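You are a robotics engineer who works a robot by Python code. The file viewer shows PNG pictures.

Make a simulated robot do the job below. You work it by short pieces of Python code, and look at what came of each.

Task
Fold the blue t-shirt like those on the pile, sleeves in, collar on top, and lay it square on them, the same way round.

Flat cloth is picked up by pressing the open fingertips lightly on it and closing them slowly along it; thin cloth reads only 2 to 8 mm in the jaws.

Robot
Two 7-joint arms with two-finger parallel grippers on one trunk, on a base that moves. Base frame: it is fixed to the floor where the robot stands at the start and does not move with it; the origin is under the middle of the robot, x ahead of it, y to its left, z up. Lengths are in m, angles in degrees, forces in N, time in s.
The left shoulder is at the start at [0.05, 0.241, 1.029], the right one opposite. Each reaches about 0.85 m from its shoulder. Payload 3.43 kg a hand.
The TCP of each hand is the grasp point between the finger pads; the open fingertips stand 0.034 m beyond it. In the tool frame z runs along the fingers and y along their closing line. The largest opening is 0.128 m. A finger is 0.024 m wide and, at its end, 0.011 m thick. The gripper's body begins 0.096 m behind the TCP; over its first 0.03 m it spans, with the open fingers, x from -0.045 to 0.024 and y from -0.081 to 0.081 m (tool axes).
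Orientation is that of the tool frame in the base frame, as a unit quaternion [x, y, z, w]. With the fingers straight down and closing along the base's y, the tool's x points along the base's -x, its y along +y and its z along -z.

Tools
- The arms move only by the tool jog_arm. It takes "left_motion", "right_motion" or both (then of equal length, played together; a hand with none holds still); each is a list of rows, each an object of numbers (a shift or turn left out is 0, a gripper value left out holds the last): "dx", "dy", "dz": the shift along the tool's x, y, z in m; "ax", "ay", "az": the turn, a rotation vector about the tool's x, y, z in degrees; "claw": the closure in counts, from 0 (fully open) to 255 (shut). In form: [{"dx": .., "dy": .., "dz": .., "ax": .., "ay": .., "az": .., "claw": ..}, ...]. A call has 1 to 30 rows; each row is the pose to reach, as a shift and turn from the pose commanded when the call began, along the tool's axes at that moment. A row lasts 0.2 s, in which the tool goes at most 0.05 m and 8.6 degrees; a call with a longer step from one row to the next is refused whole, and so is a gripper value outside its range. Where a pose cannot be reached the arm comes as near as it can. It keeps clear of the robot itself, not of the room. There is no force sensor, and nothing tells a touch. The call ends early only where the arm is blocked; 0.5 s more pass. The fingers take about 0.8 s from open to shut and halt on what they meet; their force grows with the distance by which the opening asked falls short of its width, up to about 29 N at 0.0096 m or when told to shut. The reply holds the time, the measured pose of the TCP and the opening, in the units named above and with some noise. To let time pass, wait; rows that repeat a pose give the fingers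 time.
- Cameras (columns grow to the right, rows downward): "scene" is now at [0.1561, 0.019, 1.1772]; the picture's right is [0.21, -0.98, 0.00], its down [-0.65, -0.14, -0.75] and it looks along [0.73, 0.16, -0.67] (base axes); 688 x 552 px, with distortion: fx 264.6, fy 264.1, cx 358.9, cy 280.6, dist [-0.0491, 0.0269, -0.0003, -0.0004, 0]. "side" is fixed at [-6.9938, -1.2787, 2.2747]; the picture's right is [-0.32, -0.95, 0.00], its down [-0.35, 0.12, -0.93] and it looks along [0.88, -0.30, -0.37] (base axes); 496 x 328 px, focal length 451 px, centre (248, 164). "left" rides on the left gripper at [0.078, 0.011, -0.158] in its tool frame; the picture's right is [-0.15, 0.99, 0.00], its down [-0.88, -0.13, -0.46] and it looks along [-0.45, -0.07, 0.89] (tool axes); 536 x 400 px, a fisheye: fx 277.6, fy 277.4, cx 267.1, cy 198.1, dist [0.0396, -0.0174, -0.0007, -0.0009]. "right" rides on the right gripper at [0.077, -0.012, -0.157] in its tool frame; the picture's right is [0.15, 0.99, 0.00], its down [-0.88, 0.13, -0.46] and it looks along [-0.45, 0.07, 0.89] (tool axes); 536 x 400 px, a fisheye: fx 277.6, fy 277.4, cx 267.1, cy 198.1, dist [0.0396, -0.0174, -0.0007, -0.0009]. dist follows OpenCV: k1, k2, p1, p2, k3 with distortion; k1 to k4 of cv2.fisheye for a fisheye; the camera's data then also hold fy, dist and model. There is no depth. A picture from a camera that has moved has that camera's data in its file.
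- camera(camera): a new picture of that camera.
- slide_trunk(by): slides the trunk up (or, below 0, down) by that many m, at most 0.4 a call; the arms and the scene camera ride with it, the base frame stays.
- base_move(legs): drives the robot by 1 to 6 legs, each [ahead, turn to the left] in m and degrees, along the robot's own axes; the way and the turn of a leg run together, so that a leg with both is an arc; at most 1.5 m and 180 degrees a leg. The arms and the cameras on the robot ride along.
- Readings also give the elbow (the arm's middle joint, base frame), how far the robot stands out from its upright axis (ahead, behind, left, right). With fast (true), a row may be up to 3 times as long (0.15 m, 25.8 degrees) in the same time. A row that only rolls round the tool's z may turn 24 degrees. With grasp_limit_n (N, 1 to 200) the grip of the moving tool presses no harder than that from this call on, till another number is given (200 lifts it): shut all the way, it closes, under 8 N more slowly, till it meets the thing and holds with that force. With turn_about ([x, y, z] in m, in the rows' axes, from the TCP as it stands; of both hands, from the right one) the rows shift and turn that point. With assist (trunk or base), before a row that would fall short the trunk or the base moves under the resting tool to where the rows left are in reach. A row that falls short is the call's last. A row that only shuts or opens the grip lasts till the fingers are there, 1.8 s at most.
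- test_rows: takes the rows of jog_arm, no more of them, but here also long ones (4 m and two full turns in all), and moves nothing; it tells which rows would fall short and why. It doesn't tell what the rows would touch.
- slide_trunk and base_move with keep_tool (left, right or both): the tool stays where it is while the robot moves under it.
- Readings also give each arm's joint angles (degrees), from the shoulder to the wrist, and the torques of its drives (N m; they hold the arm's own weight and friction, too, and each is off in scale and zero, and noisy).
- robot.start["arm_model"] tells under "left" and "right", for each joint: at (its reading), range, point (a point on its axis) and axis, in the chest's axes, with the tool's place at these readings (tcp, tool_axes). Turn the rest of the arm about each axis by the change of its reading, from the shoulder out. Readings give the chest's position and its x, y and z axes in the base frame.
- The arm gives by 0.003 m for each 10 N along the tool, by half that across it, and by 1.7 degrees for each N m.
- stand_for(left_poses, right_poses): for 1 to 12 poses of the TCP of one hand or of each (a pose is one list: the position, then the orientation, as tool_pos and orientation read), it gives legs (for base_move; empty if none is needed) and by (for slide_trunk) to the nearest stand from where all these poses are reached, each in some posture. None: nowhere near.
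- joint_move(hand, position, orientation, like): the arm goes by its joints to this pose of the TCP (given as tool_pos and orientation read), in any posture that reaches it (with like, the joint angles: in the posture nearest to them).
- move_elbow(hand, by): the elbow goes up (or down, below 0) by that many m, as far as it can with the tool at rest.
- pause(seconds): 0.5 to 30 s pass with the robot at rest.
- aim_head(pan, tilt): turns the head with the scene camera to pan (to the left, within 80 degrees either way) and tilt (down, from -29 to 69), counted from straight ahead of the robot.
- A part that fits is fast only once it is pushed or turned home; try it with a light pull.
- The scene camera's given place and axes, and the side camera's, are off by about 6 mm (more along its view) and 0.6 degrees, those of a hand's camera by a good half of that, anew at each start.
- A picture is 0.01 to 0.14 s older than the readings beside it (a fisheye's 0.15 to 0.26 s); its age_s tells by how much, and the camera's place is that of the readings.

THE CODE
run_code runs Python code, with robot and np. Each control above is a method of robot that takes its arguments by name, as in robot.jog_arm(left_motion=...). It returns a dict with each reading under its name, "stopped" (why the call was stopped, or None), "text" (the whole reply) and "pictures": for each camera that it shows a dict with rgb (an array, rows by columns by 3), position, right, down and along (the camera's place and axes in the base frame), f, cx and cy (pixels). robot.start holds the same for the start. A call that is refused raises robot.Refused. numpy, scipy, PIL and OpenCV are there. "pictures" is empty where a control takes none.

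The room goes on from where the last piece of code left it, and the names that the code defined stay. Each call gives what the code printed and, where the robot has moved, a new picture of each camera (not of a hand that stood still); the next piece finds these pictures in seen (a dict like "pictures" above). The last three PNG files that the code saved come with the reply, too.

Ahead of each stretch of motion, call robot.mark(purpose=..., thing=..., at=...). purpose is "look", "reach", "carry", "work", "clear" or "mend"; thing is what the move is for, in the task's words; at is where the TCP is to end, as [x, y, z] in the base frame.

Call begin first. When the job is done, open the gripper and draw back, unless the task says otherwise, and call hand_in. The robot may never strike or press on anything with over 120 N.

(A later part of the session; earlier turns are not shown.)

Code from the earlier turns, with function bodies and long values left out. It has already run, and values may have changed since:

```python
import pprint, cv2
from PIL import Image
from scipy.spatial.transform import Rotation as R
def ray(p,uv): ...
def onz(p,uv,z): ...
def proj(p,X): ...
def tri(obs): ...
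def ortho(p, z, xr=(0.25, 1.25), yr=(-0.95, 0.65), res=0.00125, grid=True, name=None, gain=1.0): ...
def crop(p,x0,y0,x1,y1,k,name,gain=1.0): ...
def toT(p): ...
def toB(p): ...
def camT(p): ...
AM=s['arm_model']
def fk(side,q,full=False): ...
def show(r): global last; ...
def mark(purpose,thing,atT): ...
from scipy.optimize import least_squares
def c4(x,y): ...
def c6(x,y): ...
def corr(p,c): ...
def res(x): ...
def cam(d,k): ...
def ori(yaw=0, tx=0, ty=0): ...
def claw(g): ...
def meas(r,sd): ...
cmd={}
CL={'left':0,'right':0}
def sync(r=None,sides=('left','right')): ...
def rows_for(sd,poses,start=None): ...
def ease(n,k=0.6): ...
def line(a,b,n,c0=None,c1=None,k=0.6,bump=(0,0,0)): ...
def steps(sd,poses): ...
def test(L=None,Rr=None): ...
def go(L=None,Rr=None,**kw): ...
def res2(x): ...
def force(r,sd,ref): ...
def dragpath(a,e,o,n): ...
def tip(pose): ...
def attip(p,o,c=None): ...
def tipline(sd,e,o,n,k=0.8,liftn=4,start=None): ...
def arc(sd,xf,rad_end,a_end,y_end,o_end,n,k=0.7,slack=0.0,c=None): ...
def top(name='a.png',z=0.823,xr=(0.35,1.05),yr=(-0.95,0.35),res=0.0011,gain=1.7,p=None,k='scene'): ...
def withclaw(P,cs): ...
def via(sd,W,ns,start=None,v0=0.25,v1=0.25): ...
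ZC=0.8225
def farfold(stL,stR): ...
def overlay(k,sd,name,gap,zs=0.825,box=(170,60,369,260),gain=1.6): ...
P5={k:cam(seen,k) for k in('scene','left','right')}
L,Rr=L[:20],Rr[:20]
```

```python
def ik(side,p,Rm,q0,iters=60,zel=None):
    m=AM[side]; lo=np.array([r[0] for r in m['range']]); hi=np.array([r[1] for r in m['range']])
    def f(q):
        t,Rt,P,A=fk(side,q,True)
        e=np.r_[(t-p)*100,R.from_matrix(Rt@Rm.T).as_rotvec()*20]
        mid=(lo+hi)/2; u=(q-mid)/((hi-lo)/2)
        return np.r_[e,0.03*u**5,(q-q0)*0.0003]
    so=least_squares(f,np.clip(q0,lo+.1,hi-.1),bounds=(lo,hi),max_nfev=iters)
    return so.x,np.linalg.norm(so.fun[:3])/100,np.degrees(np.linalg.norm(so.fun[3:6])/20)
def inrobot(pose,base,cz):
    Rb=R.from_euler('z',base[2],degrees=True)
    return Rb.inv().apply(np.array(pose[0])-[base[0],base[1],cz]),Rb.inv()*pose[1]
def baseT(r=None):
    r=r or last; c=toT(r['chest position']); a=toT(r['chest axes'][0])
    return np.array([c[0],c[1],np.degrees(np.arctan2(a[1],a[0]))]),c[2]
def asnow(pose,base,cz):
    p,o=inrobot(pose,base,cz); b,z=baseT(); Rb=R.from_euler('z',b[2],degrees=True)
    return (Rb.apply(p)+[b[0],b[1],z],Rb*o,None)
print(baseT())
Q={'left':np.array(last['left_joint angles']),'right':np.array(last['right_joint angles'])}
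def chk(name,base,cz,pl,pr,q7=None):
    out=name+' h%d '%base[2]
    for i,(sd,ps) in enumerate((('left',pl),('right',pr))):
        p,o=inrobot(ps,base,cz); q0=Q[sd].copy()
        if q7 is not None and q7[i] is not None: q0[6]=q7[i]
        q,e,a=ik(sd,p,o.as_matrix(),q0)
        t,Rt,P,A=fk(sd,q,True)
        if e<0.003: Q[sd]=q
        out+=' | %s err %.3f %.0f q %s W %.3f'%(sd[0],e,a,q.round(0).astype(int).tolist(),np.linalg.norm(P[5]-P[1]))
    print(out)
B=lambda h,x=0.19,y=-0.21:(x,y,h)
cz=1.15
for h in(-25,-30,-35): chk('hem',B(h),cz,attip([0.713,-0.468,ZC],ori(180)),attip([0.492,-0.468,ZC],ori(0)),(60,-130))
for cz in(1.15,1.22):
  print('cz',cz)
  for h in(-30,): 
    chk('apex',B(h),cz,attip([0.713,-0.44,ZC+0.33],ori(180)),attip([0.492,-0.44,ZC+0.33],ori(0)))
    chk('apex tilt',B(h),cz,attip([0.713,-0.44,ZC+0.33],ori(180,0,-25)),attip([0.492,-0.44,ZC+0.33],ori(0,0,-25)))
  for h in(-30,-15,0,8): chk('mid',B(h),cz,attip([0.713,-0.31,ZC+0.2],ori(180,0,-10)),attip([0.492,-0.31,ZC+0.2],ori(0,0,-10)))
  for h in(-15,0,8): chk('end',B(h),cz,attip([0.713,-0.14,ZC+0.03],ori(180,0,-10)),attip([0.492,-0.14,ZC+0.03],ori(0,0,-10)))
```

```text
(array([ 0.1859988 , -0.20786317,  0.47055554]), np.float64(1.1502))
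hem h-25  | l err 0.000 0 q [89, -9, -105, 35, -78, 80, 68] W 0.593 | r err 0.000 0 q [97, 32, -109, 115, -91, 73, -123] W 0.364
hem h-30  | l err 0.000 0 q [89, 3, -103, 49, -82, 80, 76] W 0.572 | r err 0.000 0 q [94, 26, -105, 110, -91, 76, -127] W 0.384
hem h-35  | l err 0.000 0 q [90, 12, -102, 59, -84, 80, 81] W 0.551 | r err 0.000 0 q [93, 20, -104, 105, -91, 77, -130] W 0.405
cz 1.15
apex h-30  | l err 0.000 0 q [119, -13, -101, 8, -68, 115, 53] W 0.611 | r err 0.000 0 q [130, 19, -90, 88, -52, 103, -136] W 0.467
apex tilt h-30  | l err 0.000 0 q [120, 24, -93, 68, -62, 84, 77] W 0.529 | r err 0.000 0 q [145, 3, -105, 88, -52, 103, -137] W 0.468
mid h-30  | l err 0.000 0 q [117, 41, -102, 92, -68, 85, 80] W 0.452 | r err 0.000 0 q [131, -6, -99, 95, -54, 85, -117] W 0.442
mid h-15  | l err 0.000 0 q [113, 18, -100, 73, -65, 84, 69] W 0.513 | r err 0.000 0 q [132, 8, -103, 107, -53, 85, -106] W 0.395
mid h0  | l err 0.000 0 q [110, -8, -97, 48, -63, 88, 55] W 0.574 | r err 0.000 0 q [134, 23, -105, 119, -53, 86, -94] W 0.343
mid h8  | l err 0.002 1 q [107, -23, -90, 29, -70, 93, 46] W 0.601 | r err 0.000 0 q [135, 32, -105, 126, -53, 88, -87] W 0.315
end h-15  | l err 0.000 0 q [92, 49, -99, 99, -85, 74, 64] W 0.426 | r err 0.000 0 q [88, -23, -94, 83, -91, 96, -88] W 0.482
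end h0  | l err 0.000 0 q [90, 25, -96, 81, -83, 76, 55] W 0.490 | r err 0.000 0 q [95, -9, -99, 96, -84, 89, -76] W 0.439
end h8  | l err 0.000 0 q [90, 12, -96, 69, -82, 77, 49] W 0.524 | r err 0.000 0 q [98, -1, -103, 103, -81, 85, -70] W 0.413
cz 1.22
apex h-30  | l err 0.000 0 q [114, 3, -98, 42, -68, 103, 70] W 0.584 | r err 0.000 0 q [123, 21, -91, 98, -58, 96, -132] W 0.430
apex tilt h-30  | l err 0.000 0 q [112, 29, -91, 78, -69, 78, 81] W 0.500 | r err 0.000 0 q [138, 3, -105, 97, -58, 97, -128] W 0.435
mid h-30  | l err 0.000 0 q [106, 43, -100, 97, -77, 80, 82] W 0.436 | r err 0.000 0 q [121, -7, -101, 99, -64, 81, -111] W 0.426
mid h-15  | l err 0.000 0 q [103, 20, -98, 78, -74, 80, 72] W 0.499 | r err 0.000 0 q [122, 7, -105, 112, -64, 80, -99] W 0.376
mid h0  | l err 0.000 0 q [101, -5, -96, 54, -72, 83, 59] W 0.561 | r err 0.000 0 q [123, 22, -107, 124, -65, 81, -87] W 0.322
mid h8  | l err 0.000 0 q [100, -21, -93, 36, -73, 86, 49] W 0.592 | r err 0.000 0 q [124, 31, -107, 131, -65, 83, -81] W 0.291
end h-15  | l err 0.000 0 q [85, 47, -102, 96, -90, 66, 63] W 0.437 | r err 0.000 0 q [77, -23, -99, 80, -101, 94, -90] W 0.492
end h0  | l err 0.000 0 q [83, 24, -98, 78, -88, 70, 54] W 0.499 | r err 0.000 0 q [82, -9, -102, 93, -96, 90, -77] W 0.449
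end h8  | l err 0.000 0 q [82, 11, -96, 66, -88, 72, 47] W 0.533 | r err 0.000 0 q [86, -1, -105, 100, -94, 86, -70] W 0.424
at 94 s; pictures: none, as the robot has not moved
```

```python
def pair(C,phi,sep,tau=0,lamL=0,lamR=0,outL=False,outR=False,cl=None):
    # C: middle between the fingertips; phi: direction right->left hand; tau: fingers point ahead; lam: bodies lean outward
    Rp=R.from_euler('z',phi-90,degrees=True)   # pair frame: x ahead, y to the left hand
    Rt=Rp*R.from_euler('y',-tau,degrees=True); out=[]
    for sg,lam,yw in((1,lamL,-90 if outL else 90),(-1,lamR,90 if outR else -90)):
        o=Rt*R.from_euler('x',-sg*lam,degrees=True)*ori(yw)
        out.append(attip(np.array(C,float)+Rp.apply([0,sg*sep/2,0]),o,cl))
    return out
for outR in(False,True):
  print('outR',outR); cz=1.22
  lam=(0,0) if outR else (14,6)
  Q['left']=np.array([90,0,-100,100,-85,80,50.]);Q['right']=np.array([90,10,-100,60,-85,80,55. if outR else -125])
  for h in(0,8,16): chk('pinch',B(h),cz,*pair([0.60,-0.13,ZC],180,0.2,0,*lam,outR=outR))
  chk('up',B(8),cz,*pair([0.60,-0.30,ZC+0.25],180,0.2,0,*lam,outR=outR))
  chk('up',B(8),cz,*pair([0.60,-0.25,ZC+0.38],180,0.2,0,*lam,outR=outR))
  chk('turn',B(8),cz,*pair([0.66,-0.22,ZC+0.42],135,0.2,25,*lam,outR=outR))
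  chk('turn',B(8),cz,*pair([0.74,-0.18,ZC+0.42],90,0.2,50,*lam,outR=outR))
  for h in(-50,-58):
    chk('touch',B(h),cz,*pair([0.62,-0.88,0.875+0.35],0,0.2,70,*lam,outR=outR))
    chk('mid',B(h),cz,*pair([0.62,-0.73,0.875+0.19],0,0.2,55,*lam,outR=outR))
    chk('end',B(h),cz,*pair([0.62,-0.58,0.875+0.03],0,0.2,40,*lam,outR=outR))
```

```text
outR False
pinch h0  | l err 0.000 0 q [77, 26, -110, 132, -130, 84, 112] W 0.287 | r err 0.000 0 q [77, -17, -97, 31, -89, 82, -131] W 0.598
pinch h8  | l err 0.000 0 q [79, 19, -110, 126, -127, 82, 106] W 0.313 | r err 0.000 0 q [79, 0, -97, 52, -90, 81, -120] W 0.567
pinch h16  | l err 0.000 0 q [78, 12, -108, 120, -125, 80, 99] W 0.339 | r err 0.000 0 q [79, 14, -97, 66, -90, 79, -112] W 0.534
up h8  | l err 0.000 0 q [116, -11, -85, 100, -79, 88, 104] W 0.422 | r err 0.000 0 q [112, 30, -101, 80, -66, 96, -122] W 0.492
up h8  | l err 0.000 0 q [135, 1, -82, 95, -59, 92, 90] W 0.440 | r err 0.000 0 q [127, 14, -109, 58, -50, 106, -129] W 0.554
turn h8  | l err 0.000 0 q [140, 12, -91, 99, -69, 93, 30] W 0.426 | r err 0.000 0 q [132, 41, -103, 84, -57, 83, -84] W 0.481
turn h8  | l err 0.000 0 q [125, 39, -95, 109, -98, 62, -26] W 0.388 | r err 0.000 0 q [134, 41, -100, 117, -101, 80, -7] W 0.352
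touch h-50  | l err 0.031 8 q [96, -3, -75, 8, -47, 44, -147] W 0.611 | r err 0.000 0 q [118, 9, -116, 72, -127, 85, 11] W 0.516
mid h-50  | l err 0.000 0 q [86, 27, -82, 51, -59, 48, -127] W 0.567 | r err 0.000 0 q [111, 1, -115, 88, -117, 92, 33] W 0.467
end h-50  | l err 0.000 0 q [76, 47, -88, 75, -68, 46, -120] W 0.508 | r err 0.000 0 q [93, -10, -113, 88, -117, 93, 50] W 0.467
touch h-58  | l err 0.011 3 q [97, 7, -75, 8, -48, 51, -147] W 0.611 | r err 0.000 0 q [114, -3, -113, 60, -128, 80, 6] W 0.549
mid h-58  | l err 0.000 0 q [83, 43, -79, 66, -65, 46, -119] W 0.534 | r err 0.000 0 q [108, -7, -111, 79, -120, 91, 27] W 0.497
end h-58  | l err 0.000 0 q [72, 61, -85, 85, -70, 44, -117] W 0.478 | r err 0.000 0 q [88, -16, -108, 80, -124, 94, 41] W 0.493
outR True
pinch h0  | l err 0.000 0 q [80, 28, -106, 122, -109, 77, 97] W 0.331 | r err 0.000 0 q [79, -11, -99, 47, -94, 78, 59] W 0.575
pinch h8  | l err 0.000 0 q [80, 20, -105, 115, -107, 78, 91] W 0.361 | r err 0.000 0 q [80, 3, -99, 62, -95, 77, 68] W 0.544
pinch h16  | l err 0.000 0 q [80, 11, -104, 108, -105, 78, 84] W 0.389 | r err 0.000 0 q [80, 16, -99, 74, -96, 77, 76] W 0.511
up h8  | l err 0.000 0 q [113, -10, -87, 89, -67, 89, 92] W 0.463 | r err 0.000 0 q [112, 33, -99, 88, -72, 93, 62] W 0.466
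up h8  | l err 0.000 0 q [133, -1, -88, 84, -47, 95, 80] W 0.481 | r err 0.000 0 q [129, 17, -107, 67, -55, 101, 55] W 0.532
turn h8  | l err 0.000 0 q [144, 1, -101, 83, -58, 100, 22] W 0.483 | r err 0.000 0 q [133, 40, -102, 88, -63, 83, 101] W 0.467
turn h8  | l err 0.000 0 q [135, 27, -105, 106, -98, 69, -14] W 0.399 | r err 0.001 1 q [170, 14, -144, 114, -73, 46, 172] W 0.367
touch h-50  | l err 0.009 2 q [98, -6, -75, 8, -62, 37, -133] W 0.611 | r err 0.023 9 q [120, -15, -147, 37, -86, 77, 172] W 0.592
mid h-50  | l err 0.000 0 q [97, 31, -102, 71, -79, 29, -93] W 0.520 | r err 0.042 21 q [118, -23, -147, 45, -63, 82, 172] W 0.580
end h-50  | l err 0.000 0 q [87, 49, -105, 91, -96, 33, -84] W 0.456 | r err 0.039 31 q [119, -23, -147, 68, -42, 58, 172] W 0.529
touch h-58  | l err 0.000 0 q [93, 16, -69, 36, -86, 37, -111] W 0.592 | r err 0.000 0 q [100, -8, -86, 48, -154, 92, 172] W 0.573
mid h-58  | l err 0.000 0 q [82, 46, -78, 82, -101, 41, -85] W 0.487 | r err 0.008 7 q [78, -12, -70, 67, -164, 112, 172] W 0.531
end h-58  | l err 0.000 0 q [71, 63, -85, 99, -106, 40, -82] W 0.425 | r err 0.021 17 q [58, -20, -67, 66, -164, 113, 172] W 0.532
at 94 s; pictures: none, as the robot has not moved
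```

```python
p=cam(seen,'scene')
def boxpts(sd,c,hs,sgn):
    pos,o=meas(last,sd)
    rgt=np.array([-0.15*sgn,0.99,0]);dn=np.array([-0.88,-0.13*sgn,-0.46]);al=np.array([-0.45,-0.07*sgn,0.89])
    return np.array([np.array(c)+a*hs[0]*rgt+b*hs[1]*dn+d*al for a in(-1,1) for b in(-1,1) for d in(0,-hs[2])]),pos,o
for sd,c,sgn,box,nm in(('left',(0.078,0.011,-0.158),1,(120,190,260,320),'a.png'),('right',(0.077,-0.012,-0.157),-1,(550,200,688,330),'b.png')):
    Bp,pos,o=boxpts(sd,c,(0.021,0.021,0.023),sgn); print(Bp.min(0),Bp.max(0))
    u=proj(p,pos+o.apply(Bp)); k=7
    im=cv2.resize(np.clip(p['rgb'][box[1]:box[3],box[0]:box[2]]*2.0,0,255).astype(np.uint8),None,fx=k,fy=k,interpolation=cv2.INTER_CUBIC)
    uu=((u-[box[0],box[1]]+0.5)*k).astype(int)
    for i in range(8):
        for j in range(i):
            if bin(i^j).count('1')==1: cv2.line(im,tuple(map(int,uu[i])),tuple(map(int,uu[j])),(255,255,0),1)
    Image.fromarray(im).save(nm)
```

```text
[ 0.05637 -0.01252 -0.18813] [ 0.10998  0.03613 -0.14834]
[ 0.05537 -0.03713 -0.18713] [ 0.10898  0.01152 -0.14734]
at 94 s; pictures: a.png, b.png
```

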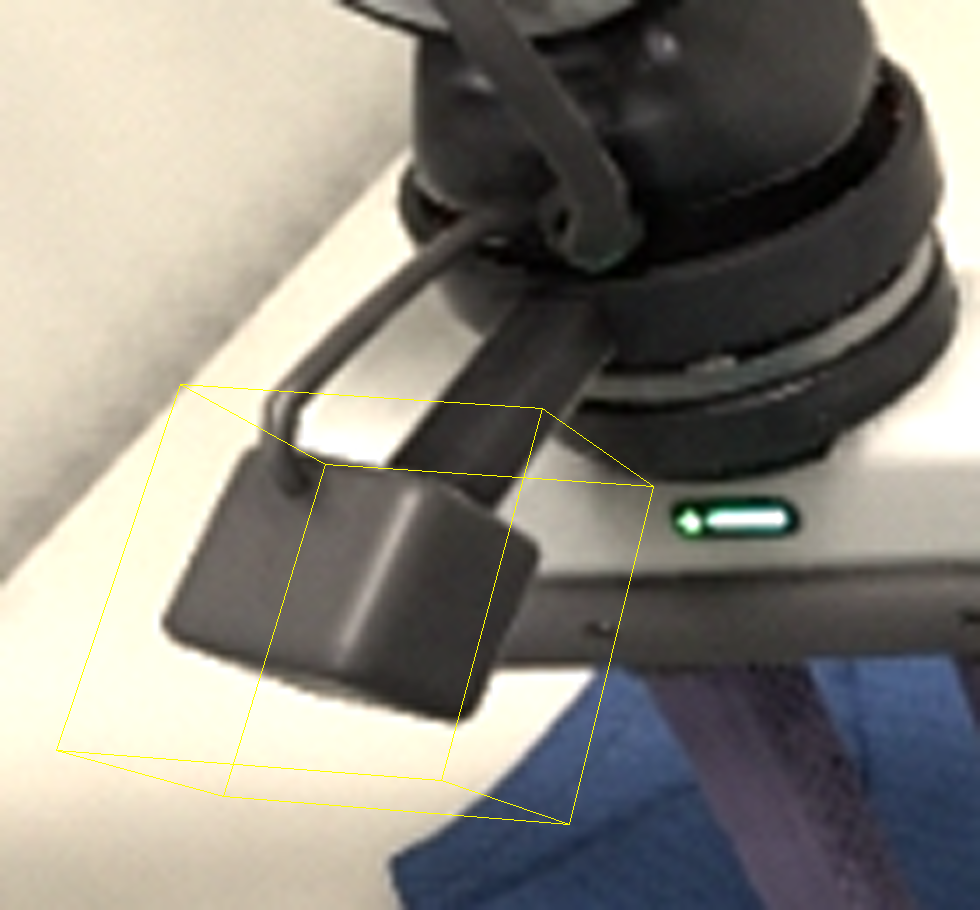

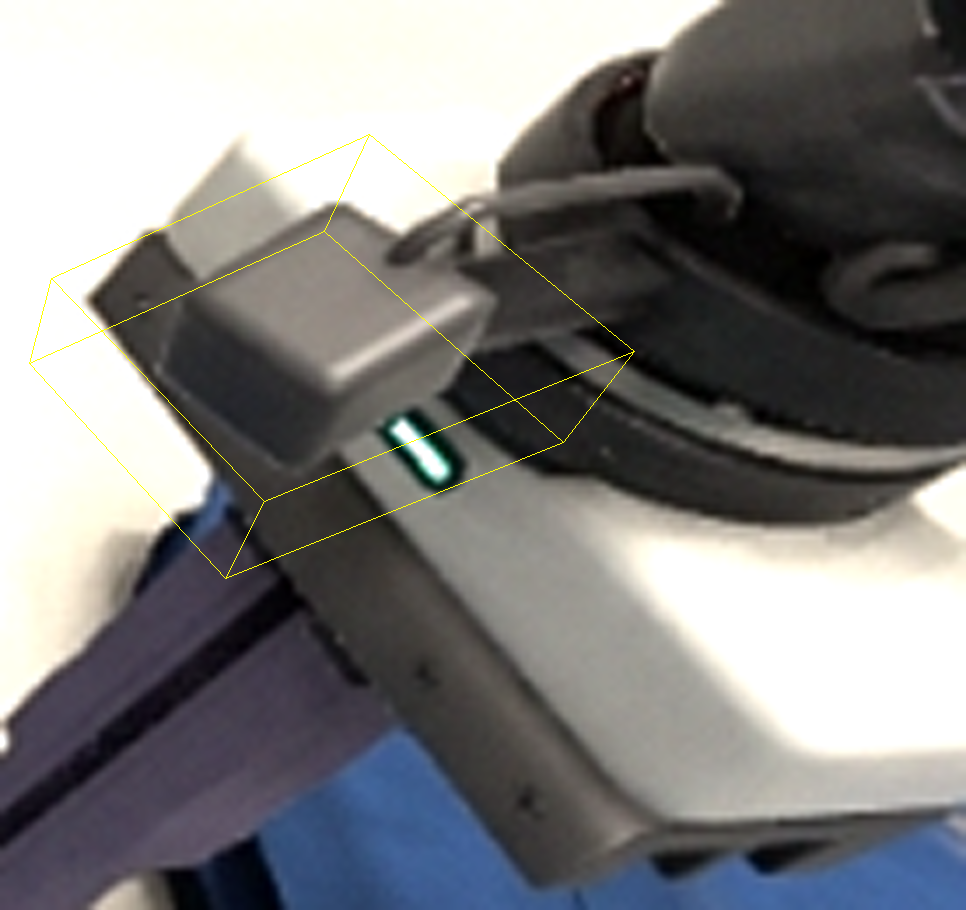

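```python
def emu(seq):
    L=[asnow(a,b,cz) for b,cz,a,c in seq]; Rr=[asnow(c,b,cz) for b,cz,a,c in seq]
    return test(L,Rr)
def hp(y,h,ty=0): return attip([0.713,y,ZC+h],ori(180,0,ty)),attip([0.492,y,ZC+h],ori(0,0,ty))
for cz in(1.15,1.22):
    print('cz',cz)
    pre=((0.186,-0.208,0.5),1.15,attip([0.68,-0.10,0.96],ori(105,0)),attip([0.58,-0.40,0.95],ori(-10,0)))
    seq=[pre,(B(-30),cz,*hp(-0.468,0.08)),(B(-30),cz,*hp(-0.468,0.0)),(B(-30),cz,*hp(-0.46,0.17,-10)),(B(-30),cz,*hp(-0.44,0.33,-20)),(B(-30),cz,*hp(-0.29,0.18,-20)),(B(-10),cz,*hp(-0.29,0.18,-20)),(B(8),cz,*hp(-0.29,0.18,-20)),(B(8),cz,*hp(-0.14,0.03,-20))]
    emu(seq)
cz=1.22
for lam in((6,6),(0,12),(0,18)):
    print(lam)
    pre=((0.186,-0.208,0.5),1.15,attip([0.52,0.02,0.96],ori(110,0)),attip([0.70,-0.30,0.95],ori(-20,0)))
    seq=[pre,(B(12),cz,*pair([0.60,-0.13,ZC+0.06],180,0.2,0,*lam)),(B(12),cz,*pair([0.60,-0.13,ZC],180,0.2,0,*lam)),(B(12),cz,*pair([0.60,-0.22,ZC+0.2],180,0.2,0,*lam)),(B(12),cz,*pair([0.61,-0.2,ZC+0.39],180,0.2,10,*lam)),
      (B(12),cz,*pair([0.66,-0.17,ZC+0.42],135,0.2,30,*lam)),(B(12),cz,*pair([0.76,-0.15,ZC+0.42],90,0.2,55,*lam)),
      (B(-58,0.21,-0.25),cz,*pair([0.62,-0.88,0.875+0.35],0,0.2,70,*lam)),(B(-58,0.21,-0.25),cz,*pair([0.62,-0.73,0.875+0.19],0,0.2,55,*lam)),(B(-58,0.21,-0.25),cz,*pair([0.62,-0.58,0.875+0.03],0,0.2,40,*lam))]
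    emu(seq)
```

```text
cz 1.15
L 9 (np.float64(0.2148), np.float64(105.5))
R 9 (np.float64(0.2121), np.float64(65.0))
left hand would fall short: row 2, 3, 4, 5, 6, 7 (row 2: joint 7 at its end (1 is at the shoulder); short by 0.051 m and 106.0 degrees; another posture of the arm reaches the last pose; with assist the robot looks for a place from which the rows are in reach)
right hand would fall short: row 6, 7 (row 6: the arm would meet the robot's body; short by 0.029 m and 0.0 degrees; the last pose is in reach with the trunk moved by -0.05 m; with assist the robot looks for a place from which the rows are in reach)
cz 1.22
L 9 (np.float64(0.2148), np.float64(105.5))
R 9 (np.float64(0.2121), np.float64(65.0))
left hand would fall short: row 2, 3, 4, 5, 6, 7 (row 2: joint 7 at its end (1 is at the shoulder); short by 0.07 m and 106.0 degrees; another posture of the arm reaches the last pose; with assist the robot looks for a place from which the rows are in reach)
right hand would fall short: row 6 (row 6: the arm would meet the robot's body; short by 0.011 m and 0.0 degrees; the last pose is in reach with the trunk moved by 0.05 m; with assist the robot looks for a place from which the rows are in reach)
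(6, 6)
L 10 (np.float64(0.2579), np.float64(95.2))
R 10 (np.float64(0.2193), np.float64(55.0))
every row is in reach
(0, 12)
L 10 (np.float64(0.2582), np.float64(95.2))
R 10 (np.float64(0.2193), np.float64(55.0))
every row is in reach
(0, 18)
L 10 (np.float64(0.2582), np.float64(95.2))
R 10 (np.float64(0.2193), np.float64(55.0))
every row is in reach
at 94 s; pictures: scene, side
```

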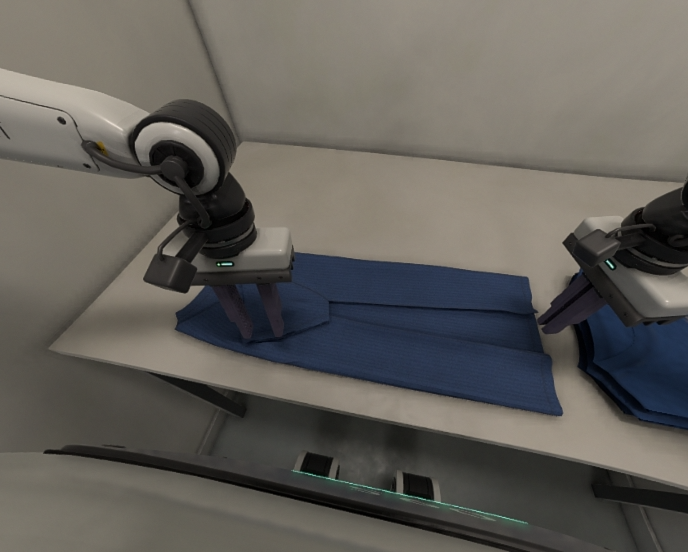

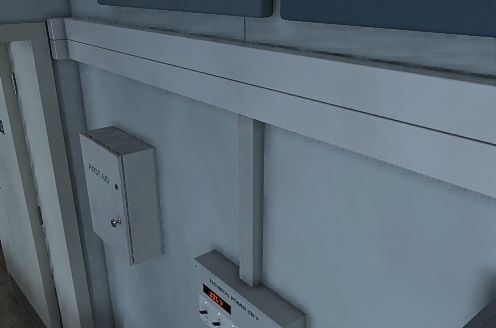

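```python
mark('reach','blue t-shirt, hem',[0.66,-0.17,1.0])
r=robot.slide_trunk(by=0.07); show(r)
for sd in cmd: cmd[sd]=(cmd[sd][0]+[0,0,0.07],cmd[sd][1])
L=via('left',[([0.63,-0.17,0.96],ori(112,-20))],[14]); Rr=via('right',[([0.57,-0.43,0.95],ori(15,0))],[14])
L=withclaw(L,[claw(0.04)]);Rr=withclaw(Rr,[claw(0.04)])
if test(L,Rr):
    r=go(L,Rr)
    p=robot.camera(camera='left')['pictures']; PL6=cam(p,'left')
    crop(p['left'],300,0,536,260,4,'a.png',1.8)
    top('b.png',xr=(0.35,1.05),yr=(-0.65,0.35),res=0.0009)
```

```text
t 95.7 stopped None
left T [ 0.4935 -0.0091  1.0032] z [-0.14   0.002 -0.99 ] y [-0.25   0.967  0.037] gap 0.0355 elbowT [0.424 0.265 1.306]
   q [116.1, 51.1, -115.4, 129.5, -72.4, 79.0, -93.7] tau [10.34, -1.73, 5.44, -1.2, 0.29, 0.19, 0.07]
right T [ 0.5858 -0.4544  0.9924] z [-0.002 -0.004 -1.   ] y [ 0.965  0.261 -0.003] gap 0.005 elbowT [ 0.418 -0.696  1.289]
   q [114.7, 55.9, -117.7, 118.4, -81.2, 77.9, -46.4] tau [8.22, -2.36, 8.89, -1.54, -0.03, -0.04, 0.01]
baseT [ 0.19 -0.21] 0.4 chest z 1.2196 out [0.466, 0.28, 0.539, 0.557] head [9.9, 54.0]
L 14 (np.float64(0.0212), np.float64(7.0))
R 14 (np.float64(0.003), np.float64(6.4))
every row is in reach
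t 99.2 stopped None
left T [ 0.6415 -0.1695  0.9924] z [-0.344 -0.001 -0.939] y [-0.87  -0.375  0.319] gap 0.0407 elbowT [0.534 0.052 1.293]
   q [106.0, 6.1, -118.8, 67.8, -47.8, 85.0, -18.2] tau [15.37, 1.07, 5.01, -2.51, 0.41, 0.35, 0.0]
right T [ 0.5691 -0.4284  0.9842] z [-0.002 -0.002 -1.   ] y [-0.26   0.966 -0.001] gap 0.0398 elbowT [ 0.43  -0.686  1.281]
   q [110.4, 53.7, -113.7, 121.6, -83.3, 78.2, -130.0] tau [7.86, -2.62, 7.97, -1.57, -0.14, -0.09, 0.12]
baseT [ 0.19 -0.21] 0.4 chest z 1.2195 out [0.593, 0.28, 0.329, 0.547] head [9.9, 54.0]
EXTRA {"left joints allow a turn about the tool's z of": [160.0, -200.0], "right joints allow a turn about the tool's z of": [300.0, -40.0]}
  err left [-0.2  0.5  0.5] [-0.04  0.12  0.03]
  err right [-0.9  1.6  0.2] [-0.11  0.12  0.06]
at 99 s; pictures: scene, right, left, side, a.png, b.png
```

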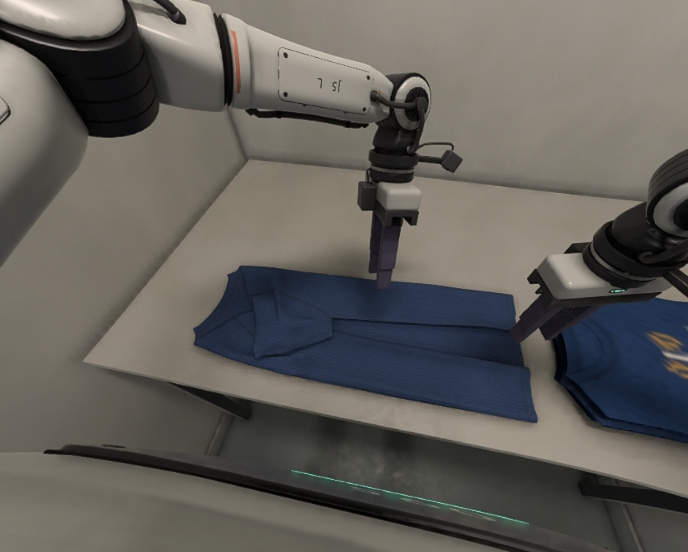

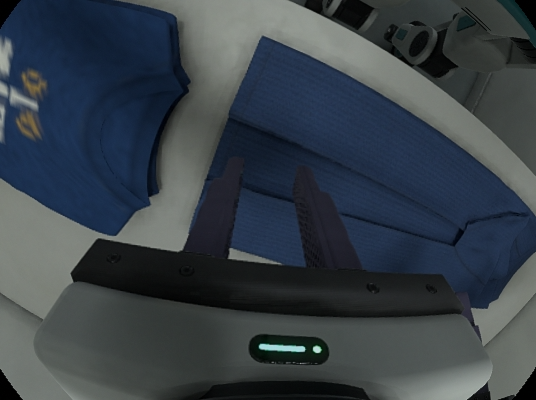

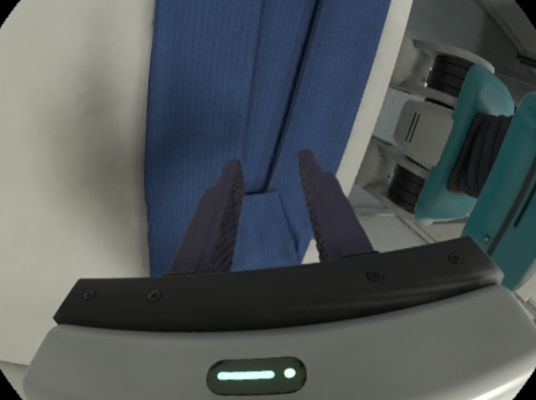

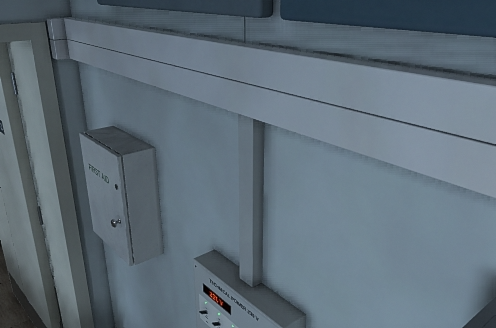

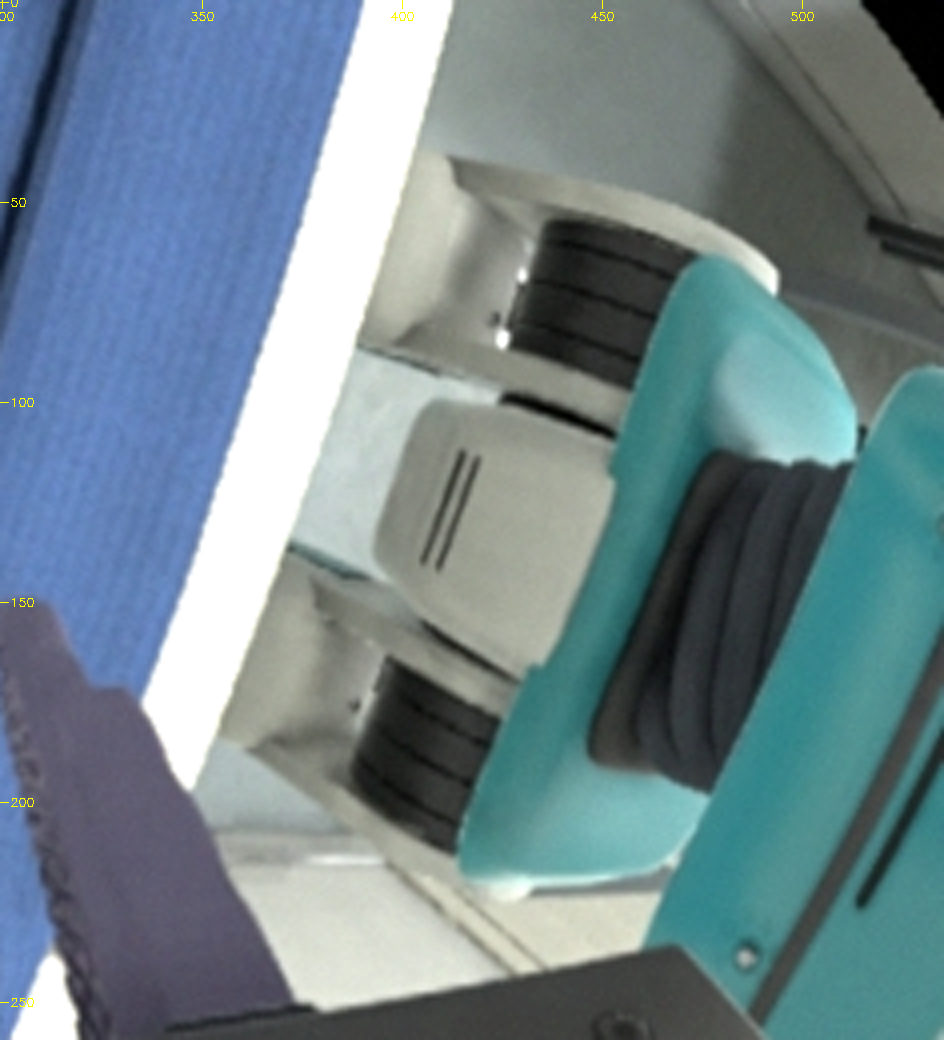

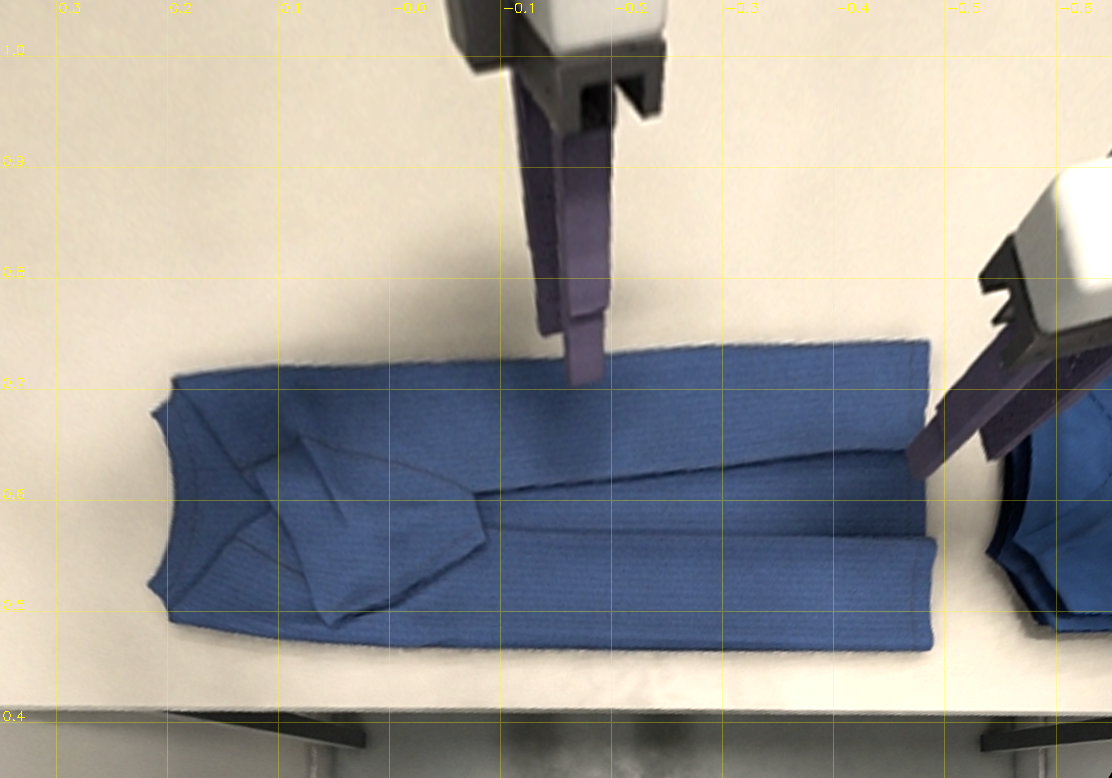

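```python
def sym(a,b,y0=-0.208):
    q=dict(PL6)
    for k in('right','down','along'): q[k]=PL6[k]*[1,-1,1]
    q['position']=PL6['position']*[1,-1,1]+[0,2*y0,0]
    X,e=tri([(PL6,a),(q,b)]); return (X-[0.19,y0,0]).round(3),e
print(PL6['position'])
for n,a,b in[('pelvis front corner',(474,64),(415,216)),('hip drum outer',(435,55),(388,196)),('hip drum inner',(427,86),(396,164)),('pelvis notch',(452,119),(432,166)),('belly plate',(407,100),(394,139)),('thigh',(412,39),(361,187))]:
    print(n,sym(a,b))
for uv in[(474,64),(415,216),(513,104),(470,212),(493,68),(427,223),(528,92),(461,236)]:
    d=ray(PL6,uv)[0]; o=PL6['position']
    print(uv,[(o+d*(x+0.19-o[0])/d[0]-[0.19,-0.208,0]).round(3).tolist() for x in(0.1,0.0)])
```

```text
[ 0.71175945 -0.24250538  1.13146115]
pelvis front corner (array([ 0.018, -0.168,  0.819]), [0.0017, 0.0017])
hip drum outer (array([ 0.065, -0.154,  0.76 ]), [0.0051, 0.0051])
hip drum inner (array([ 0.016, -0.096,  0.715]), [0.0023, 0.0023])
pelvis notch (array([ 0.072, -0.047,  0.842]), [0.0009, 0.0009])
belly plate (array([-0.016, -0.052,  0.648]), [0.0011, 0.0011])
thigh (array([ 0.024, -0.195,  0.641]), [0.0, 0.0])
(474, 64) [[0.1, -0.146, 0.869], [0.0, -0.173, 0.806]]
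(415, 216) [[0.1, 0.134, 0.872], [0.0, 0.174, 0.811]]
(513, 104) [[0.1, -0.105, 0.956], [0.0, -0.122, 0.915]]
(470, 212) [[0.1, 0.07, 0.962], [0.0, 0.094, 0.921]]
(493, 68) [[0.1, -0.148, 0.905], [0.0, -0.175, 0.851]]
(427, 223) [[0.1, 0.13, 0.901], [0.0, 0.169, 0.846]]
(528, 92) [[0.1, -0.13, 0.974], [0.0, -0.153, 0.936]]
(461, 236) [[0.1, 0.109, 0.969], [0.0, 0.143, 0.93]]
at 99 s; pictures: none, as the robot has not moved
```

```python
mark('reach','blue t-shirt, hem corners',[0.713,-0.468,0.87])
r=robot.base_move(legs=[[0,-30.4]]); show(r)
if not r['stopped']:
    sync(r)
    aL=np.array([0.708,-0.463,ZC+0.02]); aR=np.array([0.497,-0.463,ZC+0.02])
    L=via('left',[([0.70,-0.45,0.915],ori(155,0)),(aL,ori(180))],[10,5]); Rr=via('right',[([0.485,-0.47,0.915],ori(0,0)),(aR,ori(0))],[10,5])
    if test(L,Rr):
        r=go(L,Rr)
        overlay('left','left','a.png',0.04,zs=0.830,gain=1.3); overlay('right','right','b.png',0.04,zs=0.830,gain=1.9)
```

```text
t 101.2 stopped None
left T [ 0.5985 -0.4074  0.9925] z [-0.297  0.172 -0.939] y [-0.939  0.124  0.32 ] gap 0.0407 elbowT [ 0.619 -0.164  1.297]
   q [106.0, 6.1, -118.8, 67.8, -47.9, 85.0, -18.2] tau [15.39, 1.97, 5.17, -2.43, 0.37, 0.23, 0.01]
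right T [ 0.4036 -0.5952  0.9844] z [-0.003 -0.003 -1.   ] y [ 0.268  0.963 -0.004] gap 0.0398 elbowT [ 0.149 -0.742  1.282]
   q [110.4, 53.7, -113.7, 121.5, -83.3, 78.2, -130.0] tau [7.84, -2.78, 8.1, -1.84, -0.12, -0.02, 0.07]
baseT [ 0.188 -0.204] -30.0 chest z 1.2195 out [0.593, 0.28, 0.329, 0.547] head [9.9, 54.0]
L 15 (np.float64(0.0191), np.float64(7.6))
R 15 (np.float64(0.0206), np.float64(1.6))
every row is in reach
t 104.7 stopped None
left T [ 0.7069 -0.4643  0.8761] z [ 0.004 -0.001 -1.   ] y [ 0.002 -1.     0.001] gap 0.0407 elbowT [ 0.609 -0.201  1.22 ]
   q [92.5, -1.3, -124.8, 47.8, -63.4, 66.7, 73.1] tau [16.59, 0.6, 3.41, -2.56, -0.1, -0.08, 0.03]
right T [ 0.4967 -0.4633  0.8761] z [-0.002  0.002 -1.   ] y [0.004 1.    0.002] gap 0.0398 elbowT [ 0.318 -0.673  1.232]
   q [94.1, 20.7, -114.8, 104.5, -92.0, 66.5, -126.7] tau [10.1, -0.39, 8.56, -0.24, -0.16, -0.09, 0.08]
baseT [ 0.188 -0.204] -30.1 chest z 1.2198 out [0.673, 0.28, 0.3, 0.398] head [9.9, 54.0]
EXTRA {"left joints allow a turn about the tool's z of": [240.0, -100.0], "right joints allow a turn about the tool's z of": [300.0, -40.0]}
  err left [-1.1 -1.3 -0.4] [-0.04 -0.23  0.13]
  err right [-0.3 -0.3 -0.4] [ 0.13  0.09 -0.21]
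at 105 s; pictures: scene, right, left, side, a.png, b.png
```

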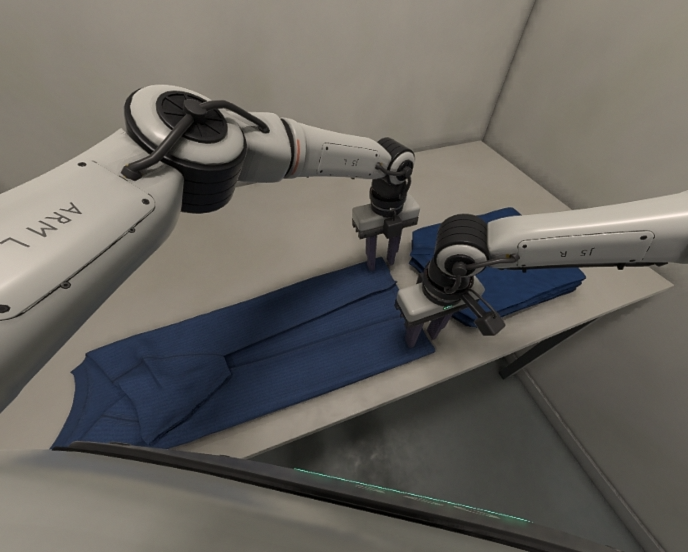

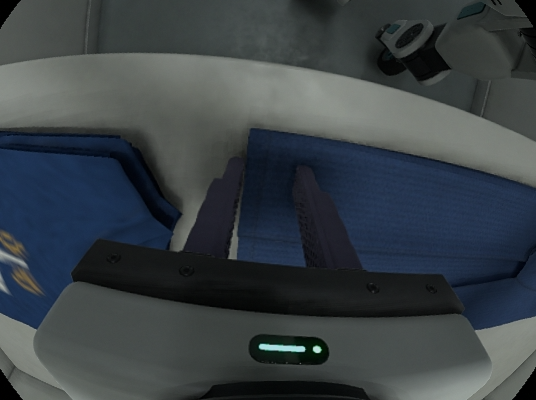

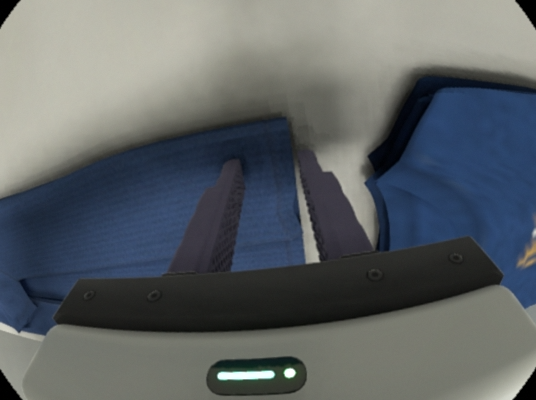

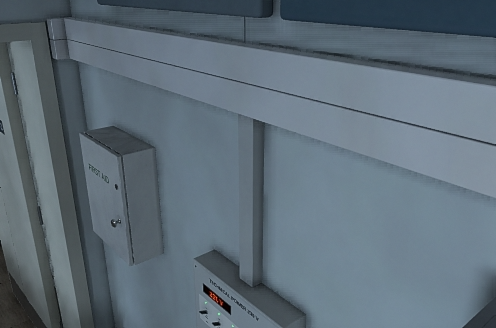

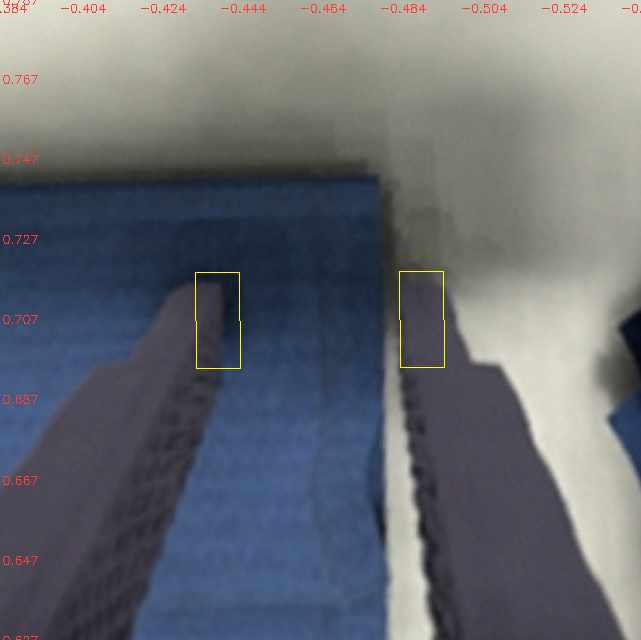

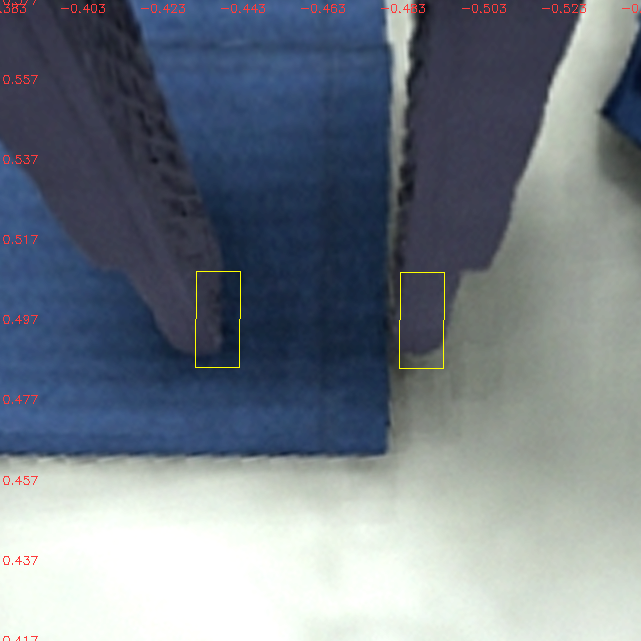

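```python
ref=last
def pinch(tL,oL,tR,oR,shL,shR,n=8,pre=3):
    L=via('left',[(tL,oL)],[pre]); Rr=via('right',[(tR,oR)],[pre])
    L.append(attip(tL,oL)); Rr.append(attip(tR,oR))
    for i in range(1,n+1):
        L.append(attip(tL+np.array(shL)*i/(n+2),oL,round(CL['left']+(255-CL['left'])*i/n)))
        Rr.append(attip(tR+np.array(shR)*i/(n+2),oR,round(CL['right']+(255-CL['right'])*i/n)))
    for i in(n+1,n+2):
        L.append(attip(tL+np.array(shL)*i/(n+2),oL)); Rr.append(attip(tR+np.array(shR)*i/(n+2),oR))
    return L,Rr
tL=np.array([0.712,-0.454,ZC-0.001]); tR=np.array([0.495,-0.455,ZC-0.001])
L,Rr=pinch(tL,ori(180),tR,ori(0),[0,0.014,0],[0,0.014,0],n=7)
mark('reach','blue t-shirt, pinch the hem corners',L[-1][0])
r=go(L,Rr)
print(force(r,'left',ref),force(r,'right',ref))
pl_=robot.camera(camera='left')['pictures']['left']; pr_=robot.camera(camera='right')['pictures']['right']
crop(pl_,170,80,369,280,4,'a.png',1.4); crop(pr_,170,80,369,280,4,'b.png',2.2)
```

```text
t 107.6 stopped None
left T [ 0.7122 -0.4426  0.8581] z [ 0.007 -0.007 -1.   ] y [-0.004 -1.     0.007] gap 0.0068 elbowT [ 0.618 -0.183  1.222]
   q [92.2, 2.6, -125.9, 53.2, -65.1, 63.1, 74.0] tau [13.63, 1.53, 1.85, -1.38, -0.15, 0.35, 0.04]
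right T [ 0.4956 -0.4407  0.8596] z [-0.001 -0.004 -1.   ] y [ 0.008  1.    -0.004] gap 0.0087 elbowT [ 0.331 -0.657  1.223]
   q [91.8, 17.1, -115.3, 103.7, -94.4, 65.8, -122.6] tau [7.48, -1.74, 6.45, 0.57, 0.1, -0.42, 0.08]
baseT [ 0.188 -0.204] -30.1 chest z 1.2201 out [0.665, 0.28, 0.314, 0.377] head [9.9, 54.0]
EXTRA {"left joints allow a turn about the tool's z of": [240.0, -100.0], "right joints allow a turn about the tool's z of": [300.0, -50.0]}
  err left [ 0.2 -2.6  2.6] [-0.42 -0.39 -0.21]
  err right [0.6 0.3 4.1] [-0.23  0.04 -0.43]
[ 1.2 -1.5  5.1] [ 1.4 -1.4  7.8]
at 108 s; pictures: scene, right, left, side, a.png, b.png
```

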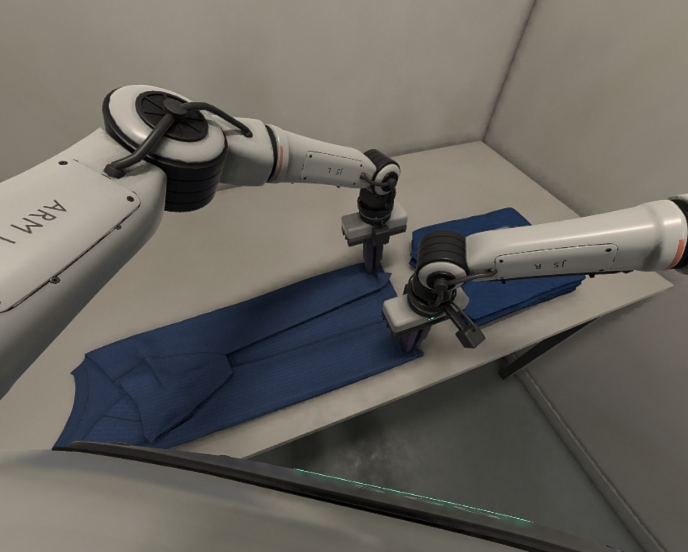

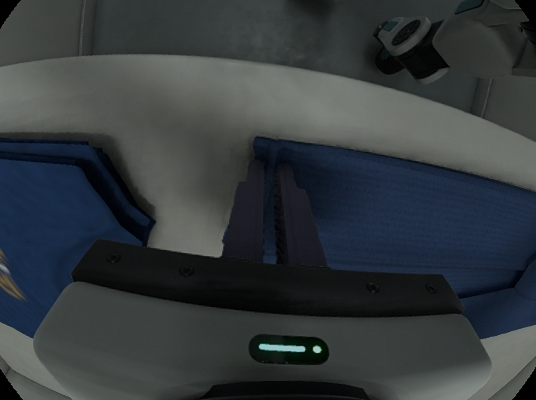

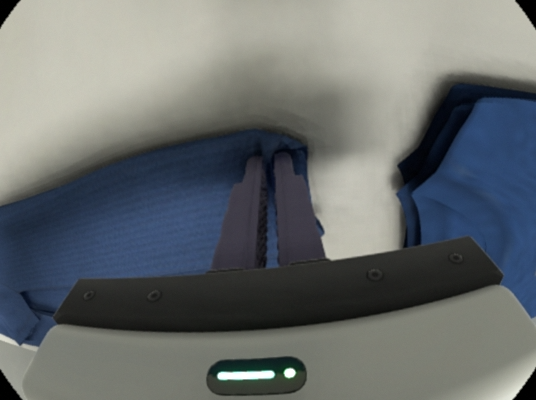

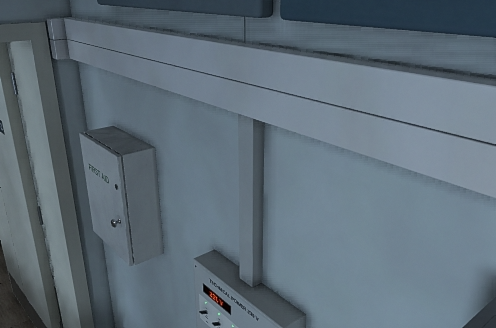

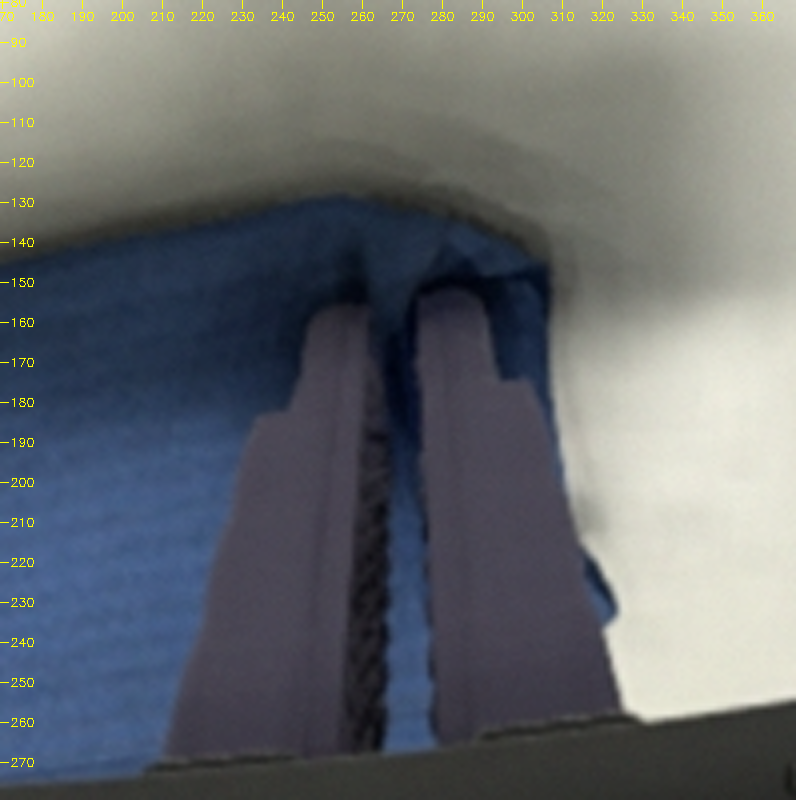

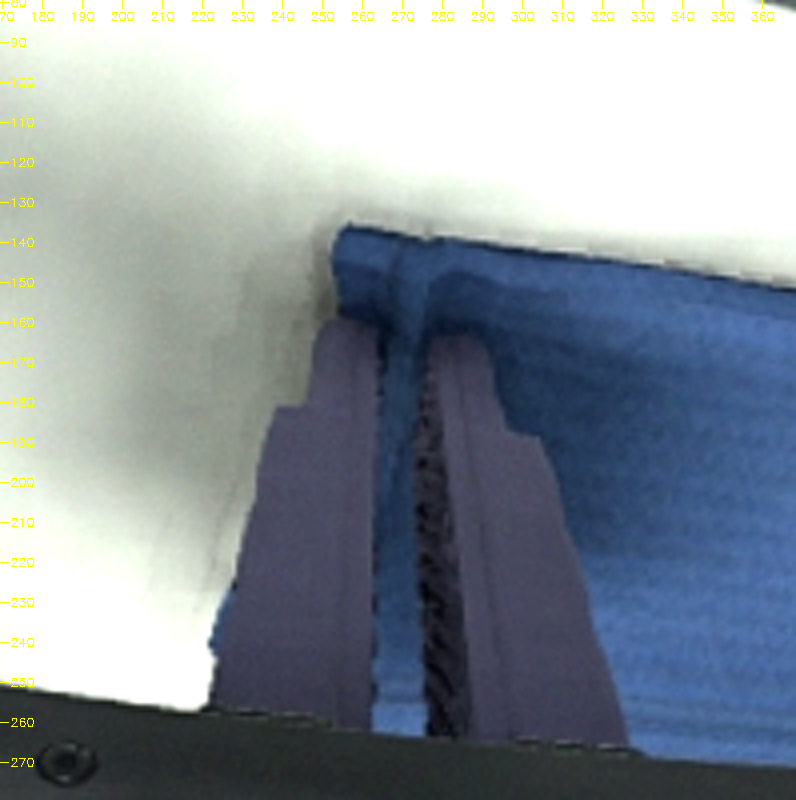

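```python
def hempath(W,ns,**kw):
    L=via('left',[([0.712,y,ZC+h],ori(180,0,ty)) for y,h,ty in W],ns,**kw); Rr=via('right',[([0.495,y,ZC+h],ori(0,0,ty)) for y,h,ty in W],ns,**kw)
    return L,Rr
L,Rr=hempath([(-0.445,0.10,-8)],[7])
if test(L,Rr):
    mark('work','blue t-shirt, fold the hem up to the shoulders',L[-1][0])
    r=go(L,Rr)
    pl_=robot.camera(camera='left')['pictures']['left']; pr_=robot.camera(camera='right')['pictures']['right']
    crop(pl_,170,80,369,280,4,'a.png',1.4); crop(pr_,170,80,369,280,4,'b.png',2.2)
```

```text
L 7 (np.float64(0.0197), np.float64(1.1))
R 7 (np.float64(0.0197), np.float64(1.1))
every row is in reach
t 109.5 stopped None
left T [ 0.7106 -0.4392  0.957 ] z [-0.002 -0.14  -0.99 ] y [-0.005 -0.99   0.14 ] gap 0.0041 elbowT [ 0.636 -0.132  1.286]
   q [104.3, 12.7, -121.2, 68.8, -63.7, 62.5, 77.1] tau [16.02, 0.57, 5.47, -2.94, 0.03, -0.15, 0.04]
right T [ 0.4951 -0.4394  0.9552] z [-0.002 -0.138 -0.99 ] y [ 0.003  0.99  -0.138] gap 0.0077 elbowT [ 0.335 -0.643  1.287]
   q [104.0, 14.5, -109.8, 108.2, -85.6, 77.6, -119.1] tau [9.76, -0.38, 8.17, -1.99, -0.13, 0.2, 0.08]
baseT [ 0.188 -0.204] -30.1 chest z 1.22 out [0.653, 0.28, 0.367, 0.359] head [9.9, 54.0]
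EXTRA {"left joints allow a turn about the tool's z of": [250.0, -100.0], "right joints allow a turn about the tool's z of": [310.0, -50.0]}
  err left [-1.4  1.   0.8] [-0.03  0.09 -0.29]
  err right [ 0.1  0.9 -1. ] [ 0.08  0.08 -0.17]
at 110 s; pictures: scene, right, left, side, a.png, b.png
```

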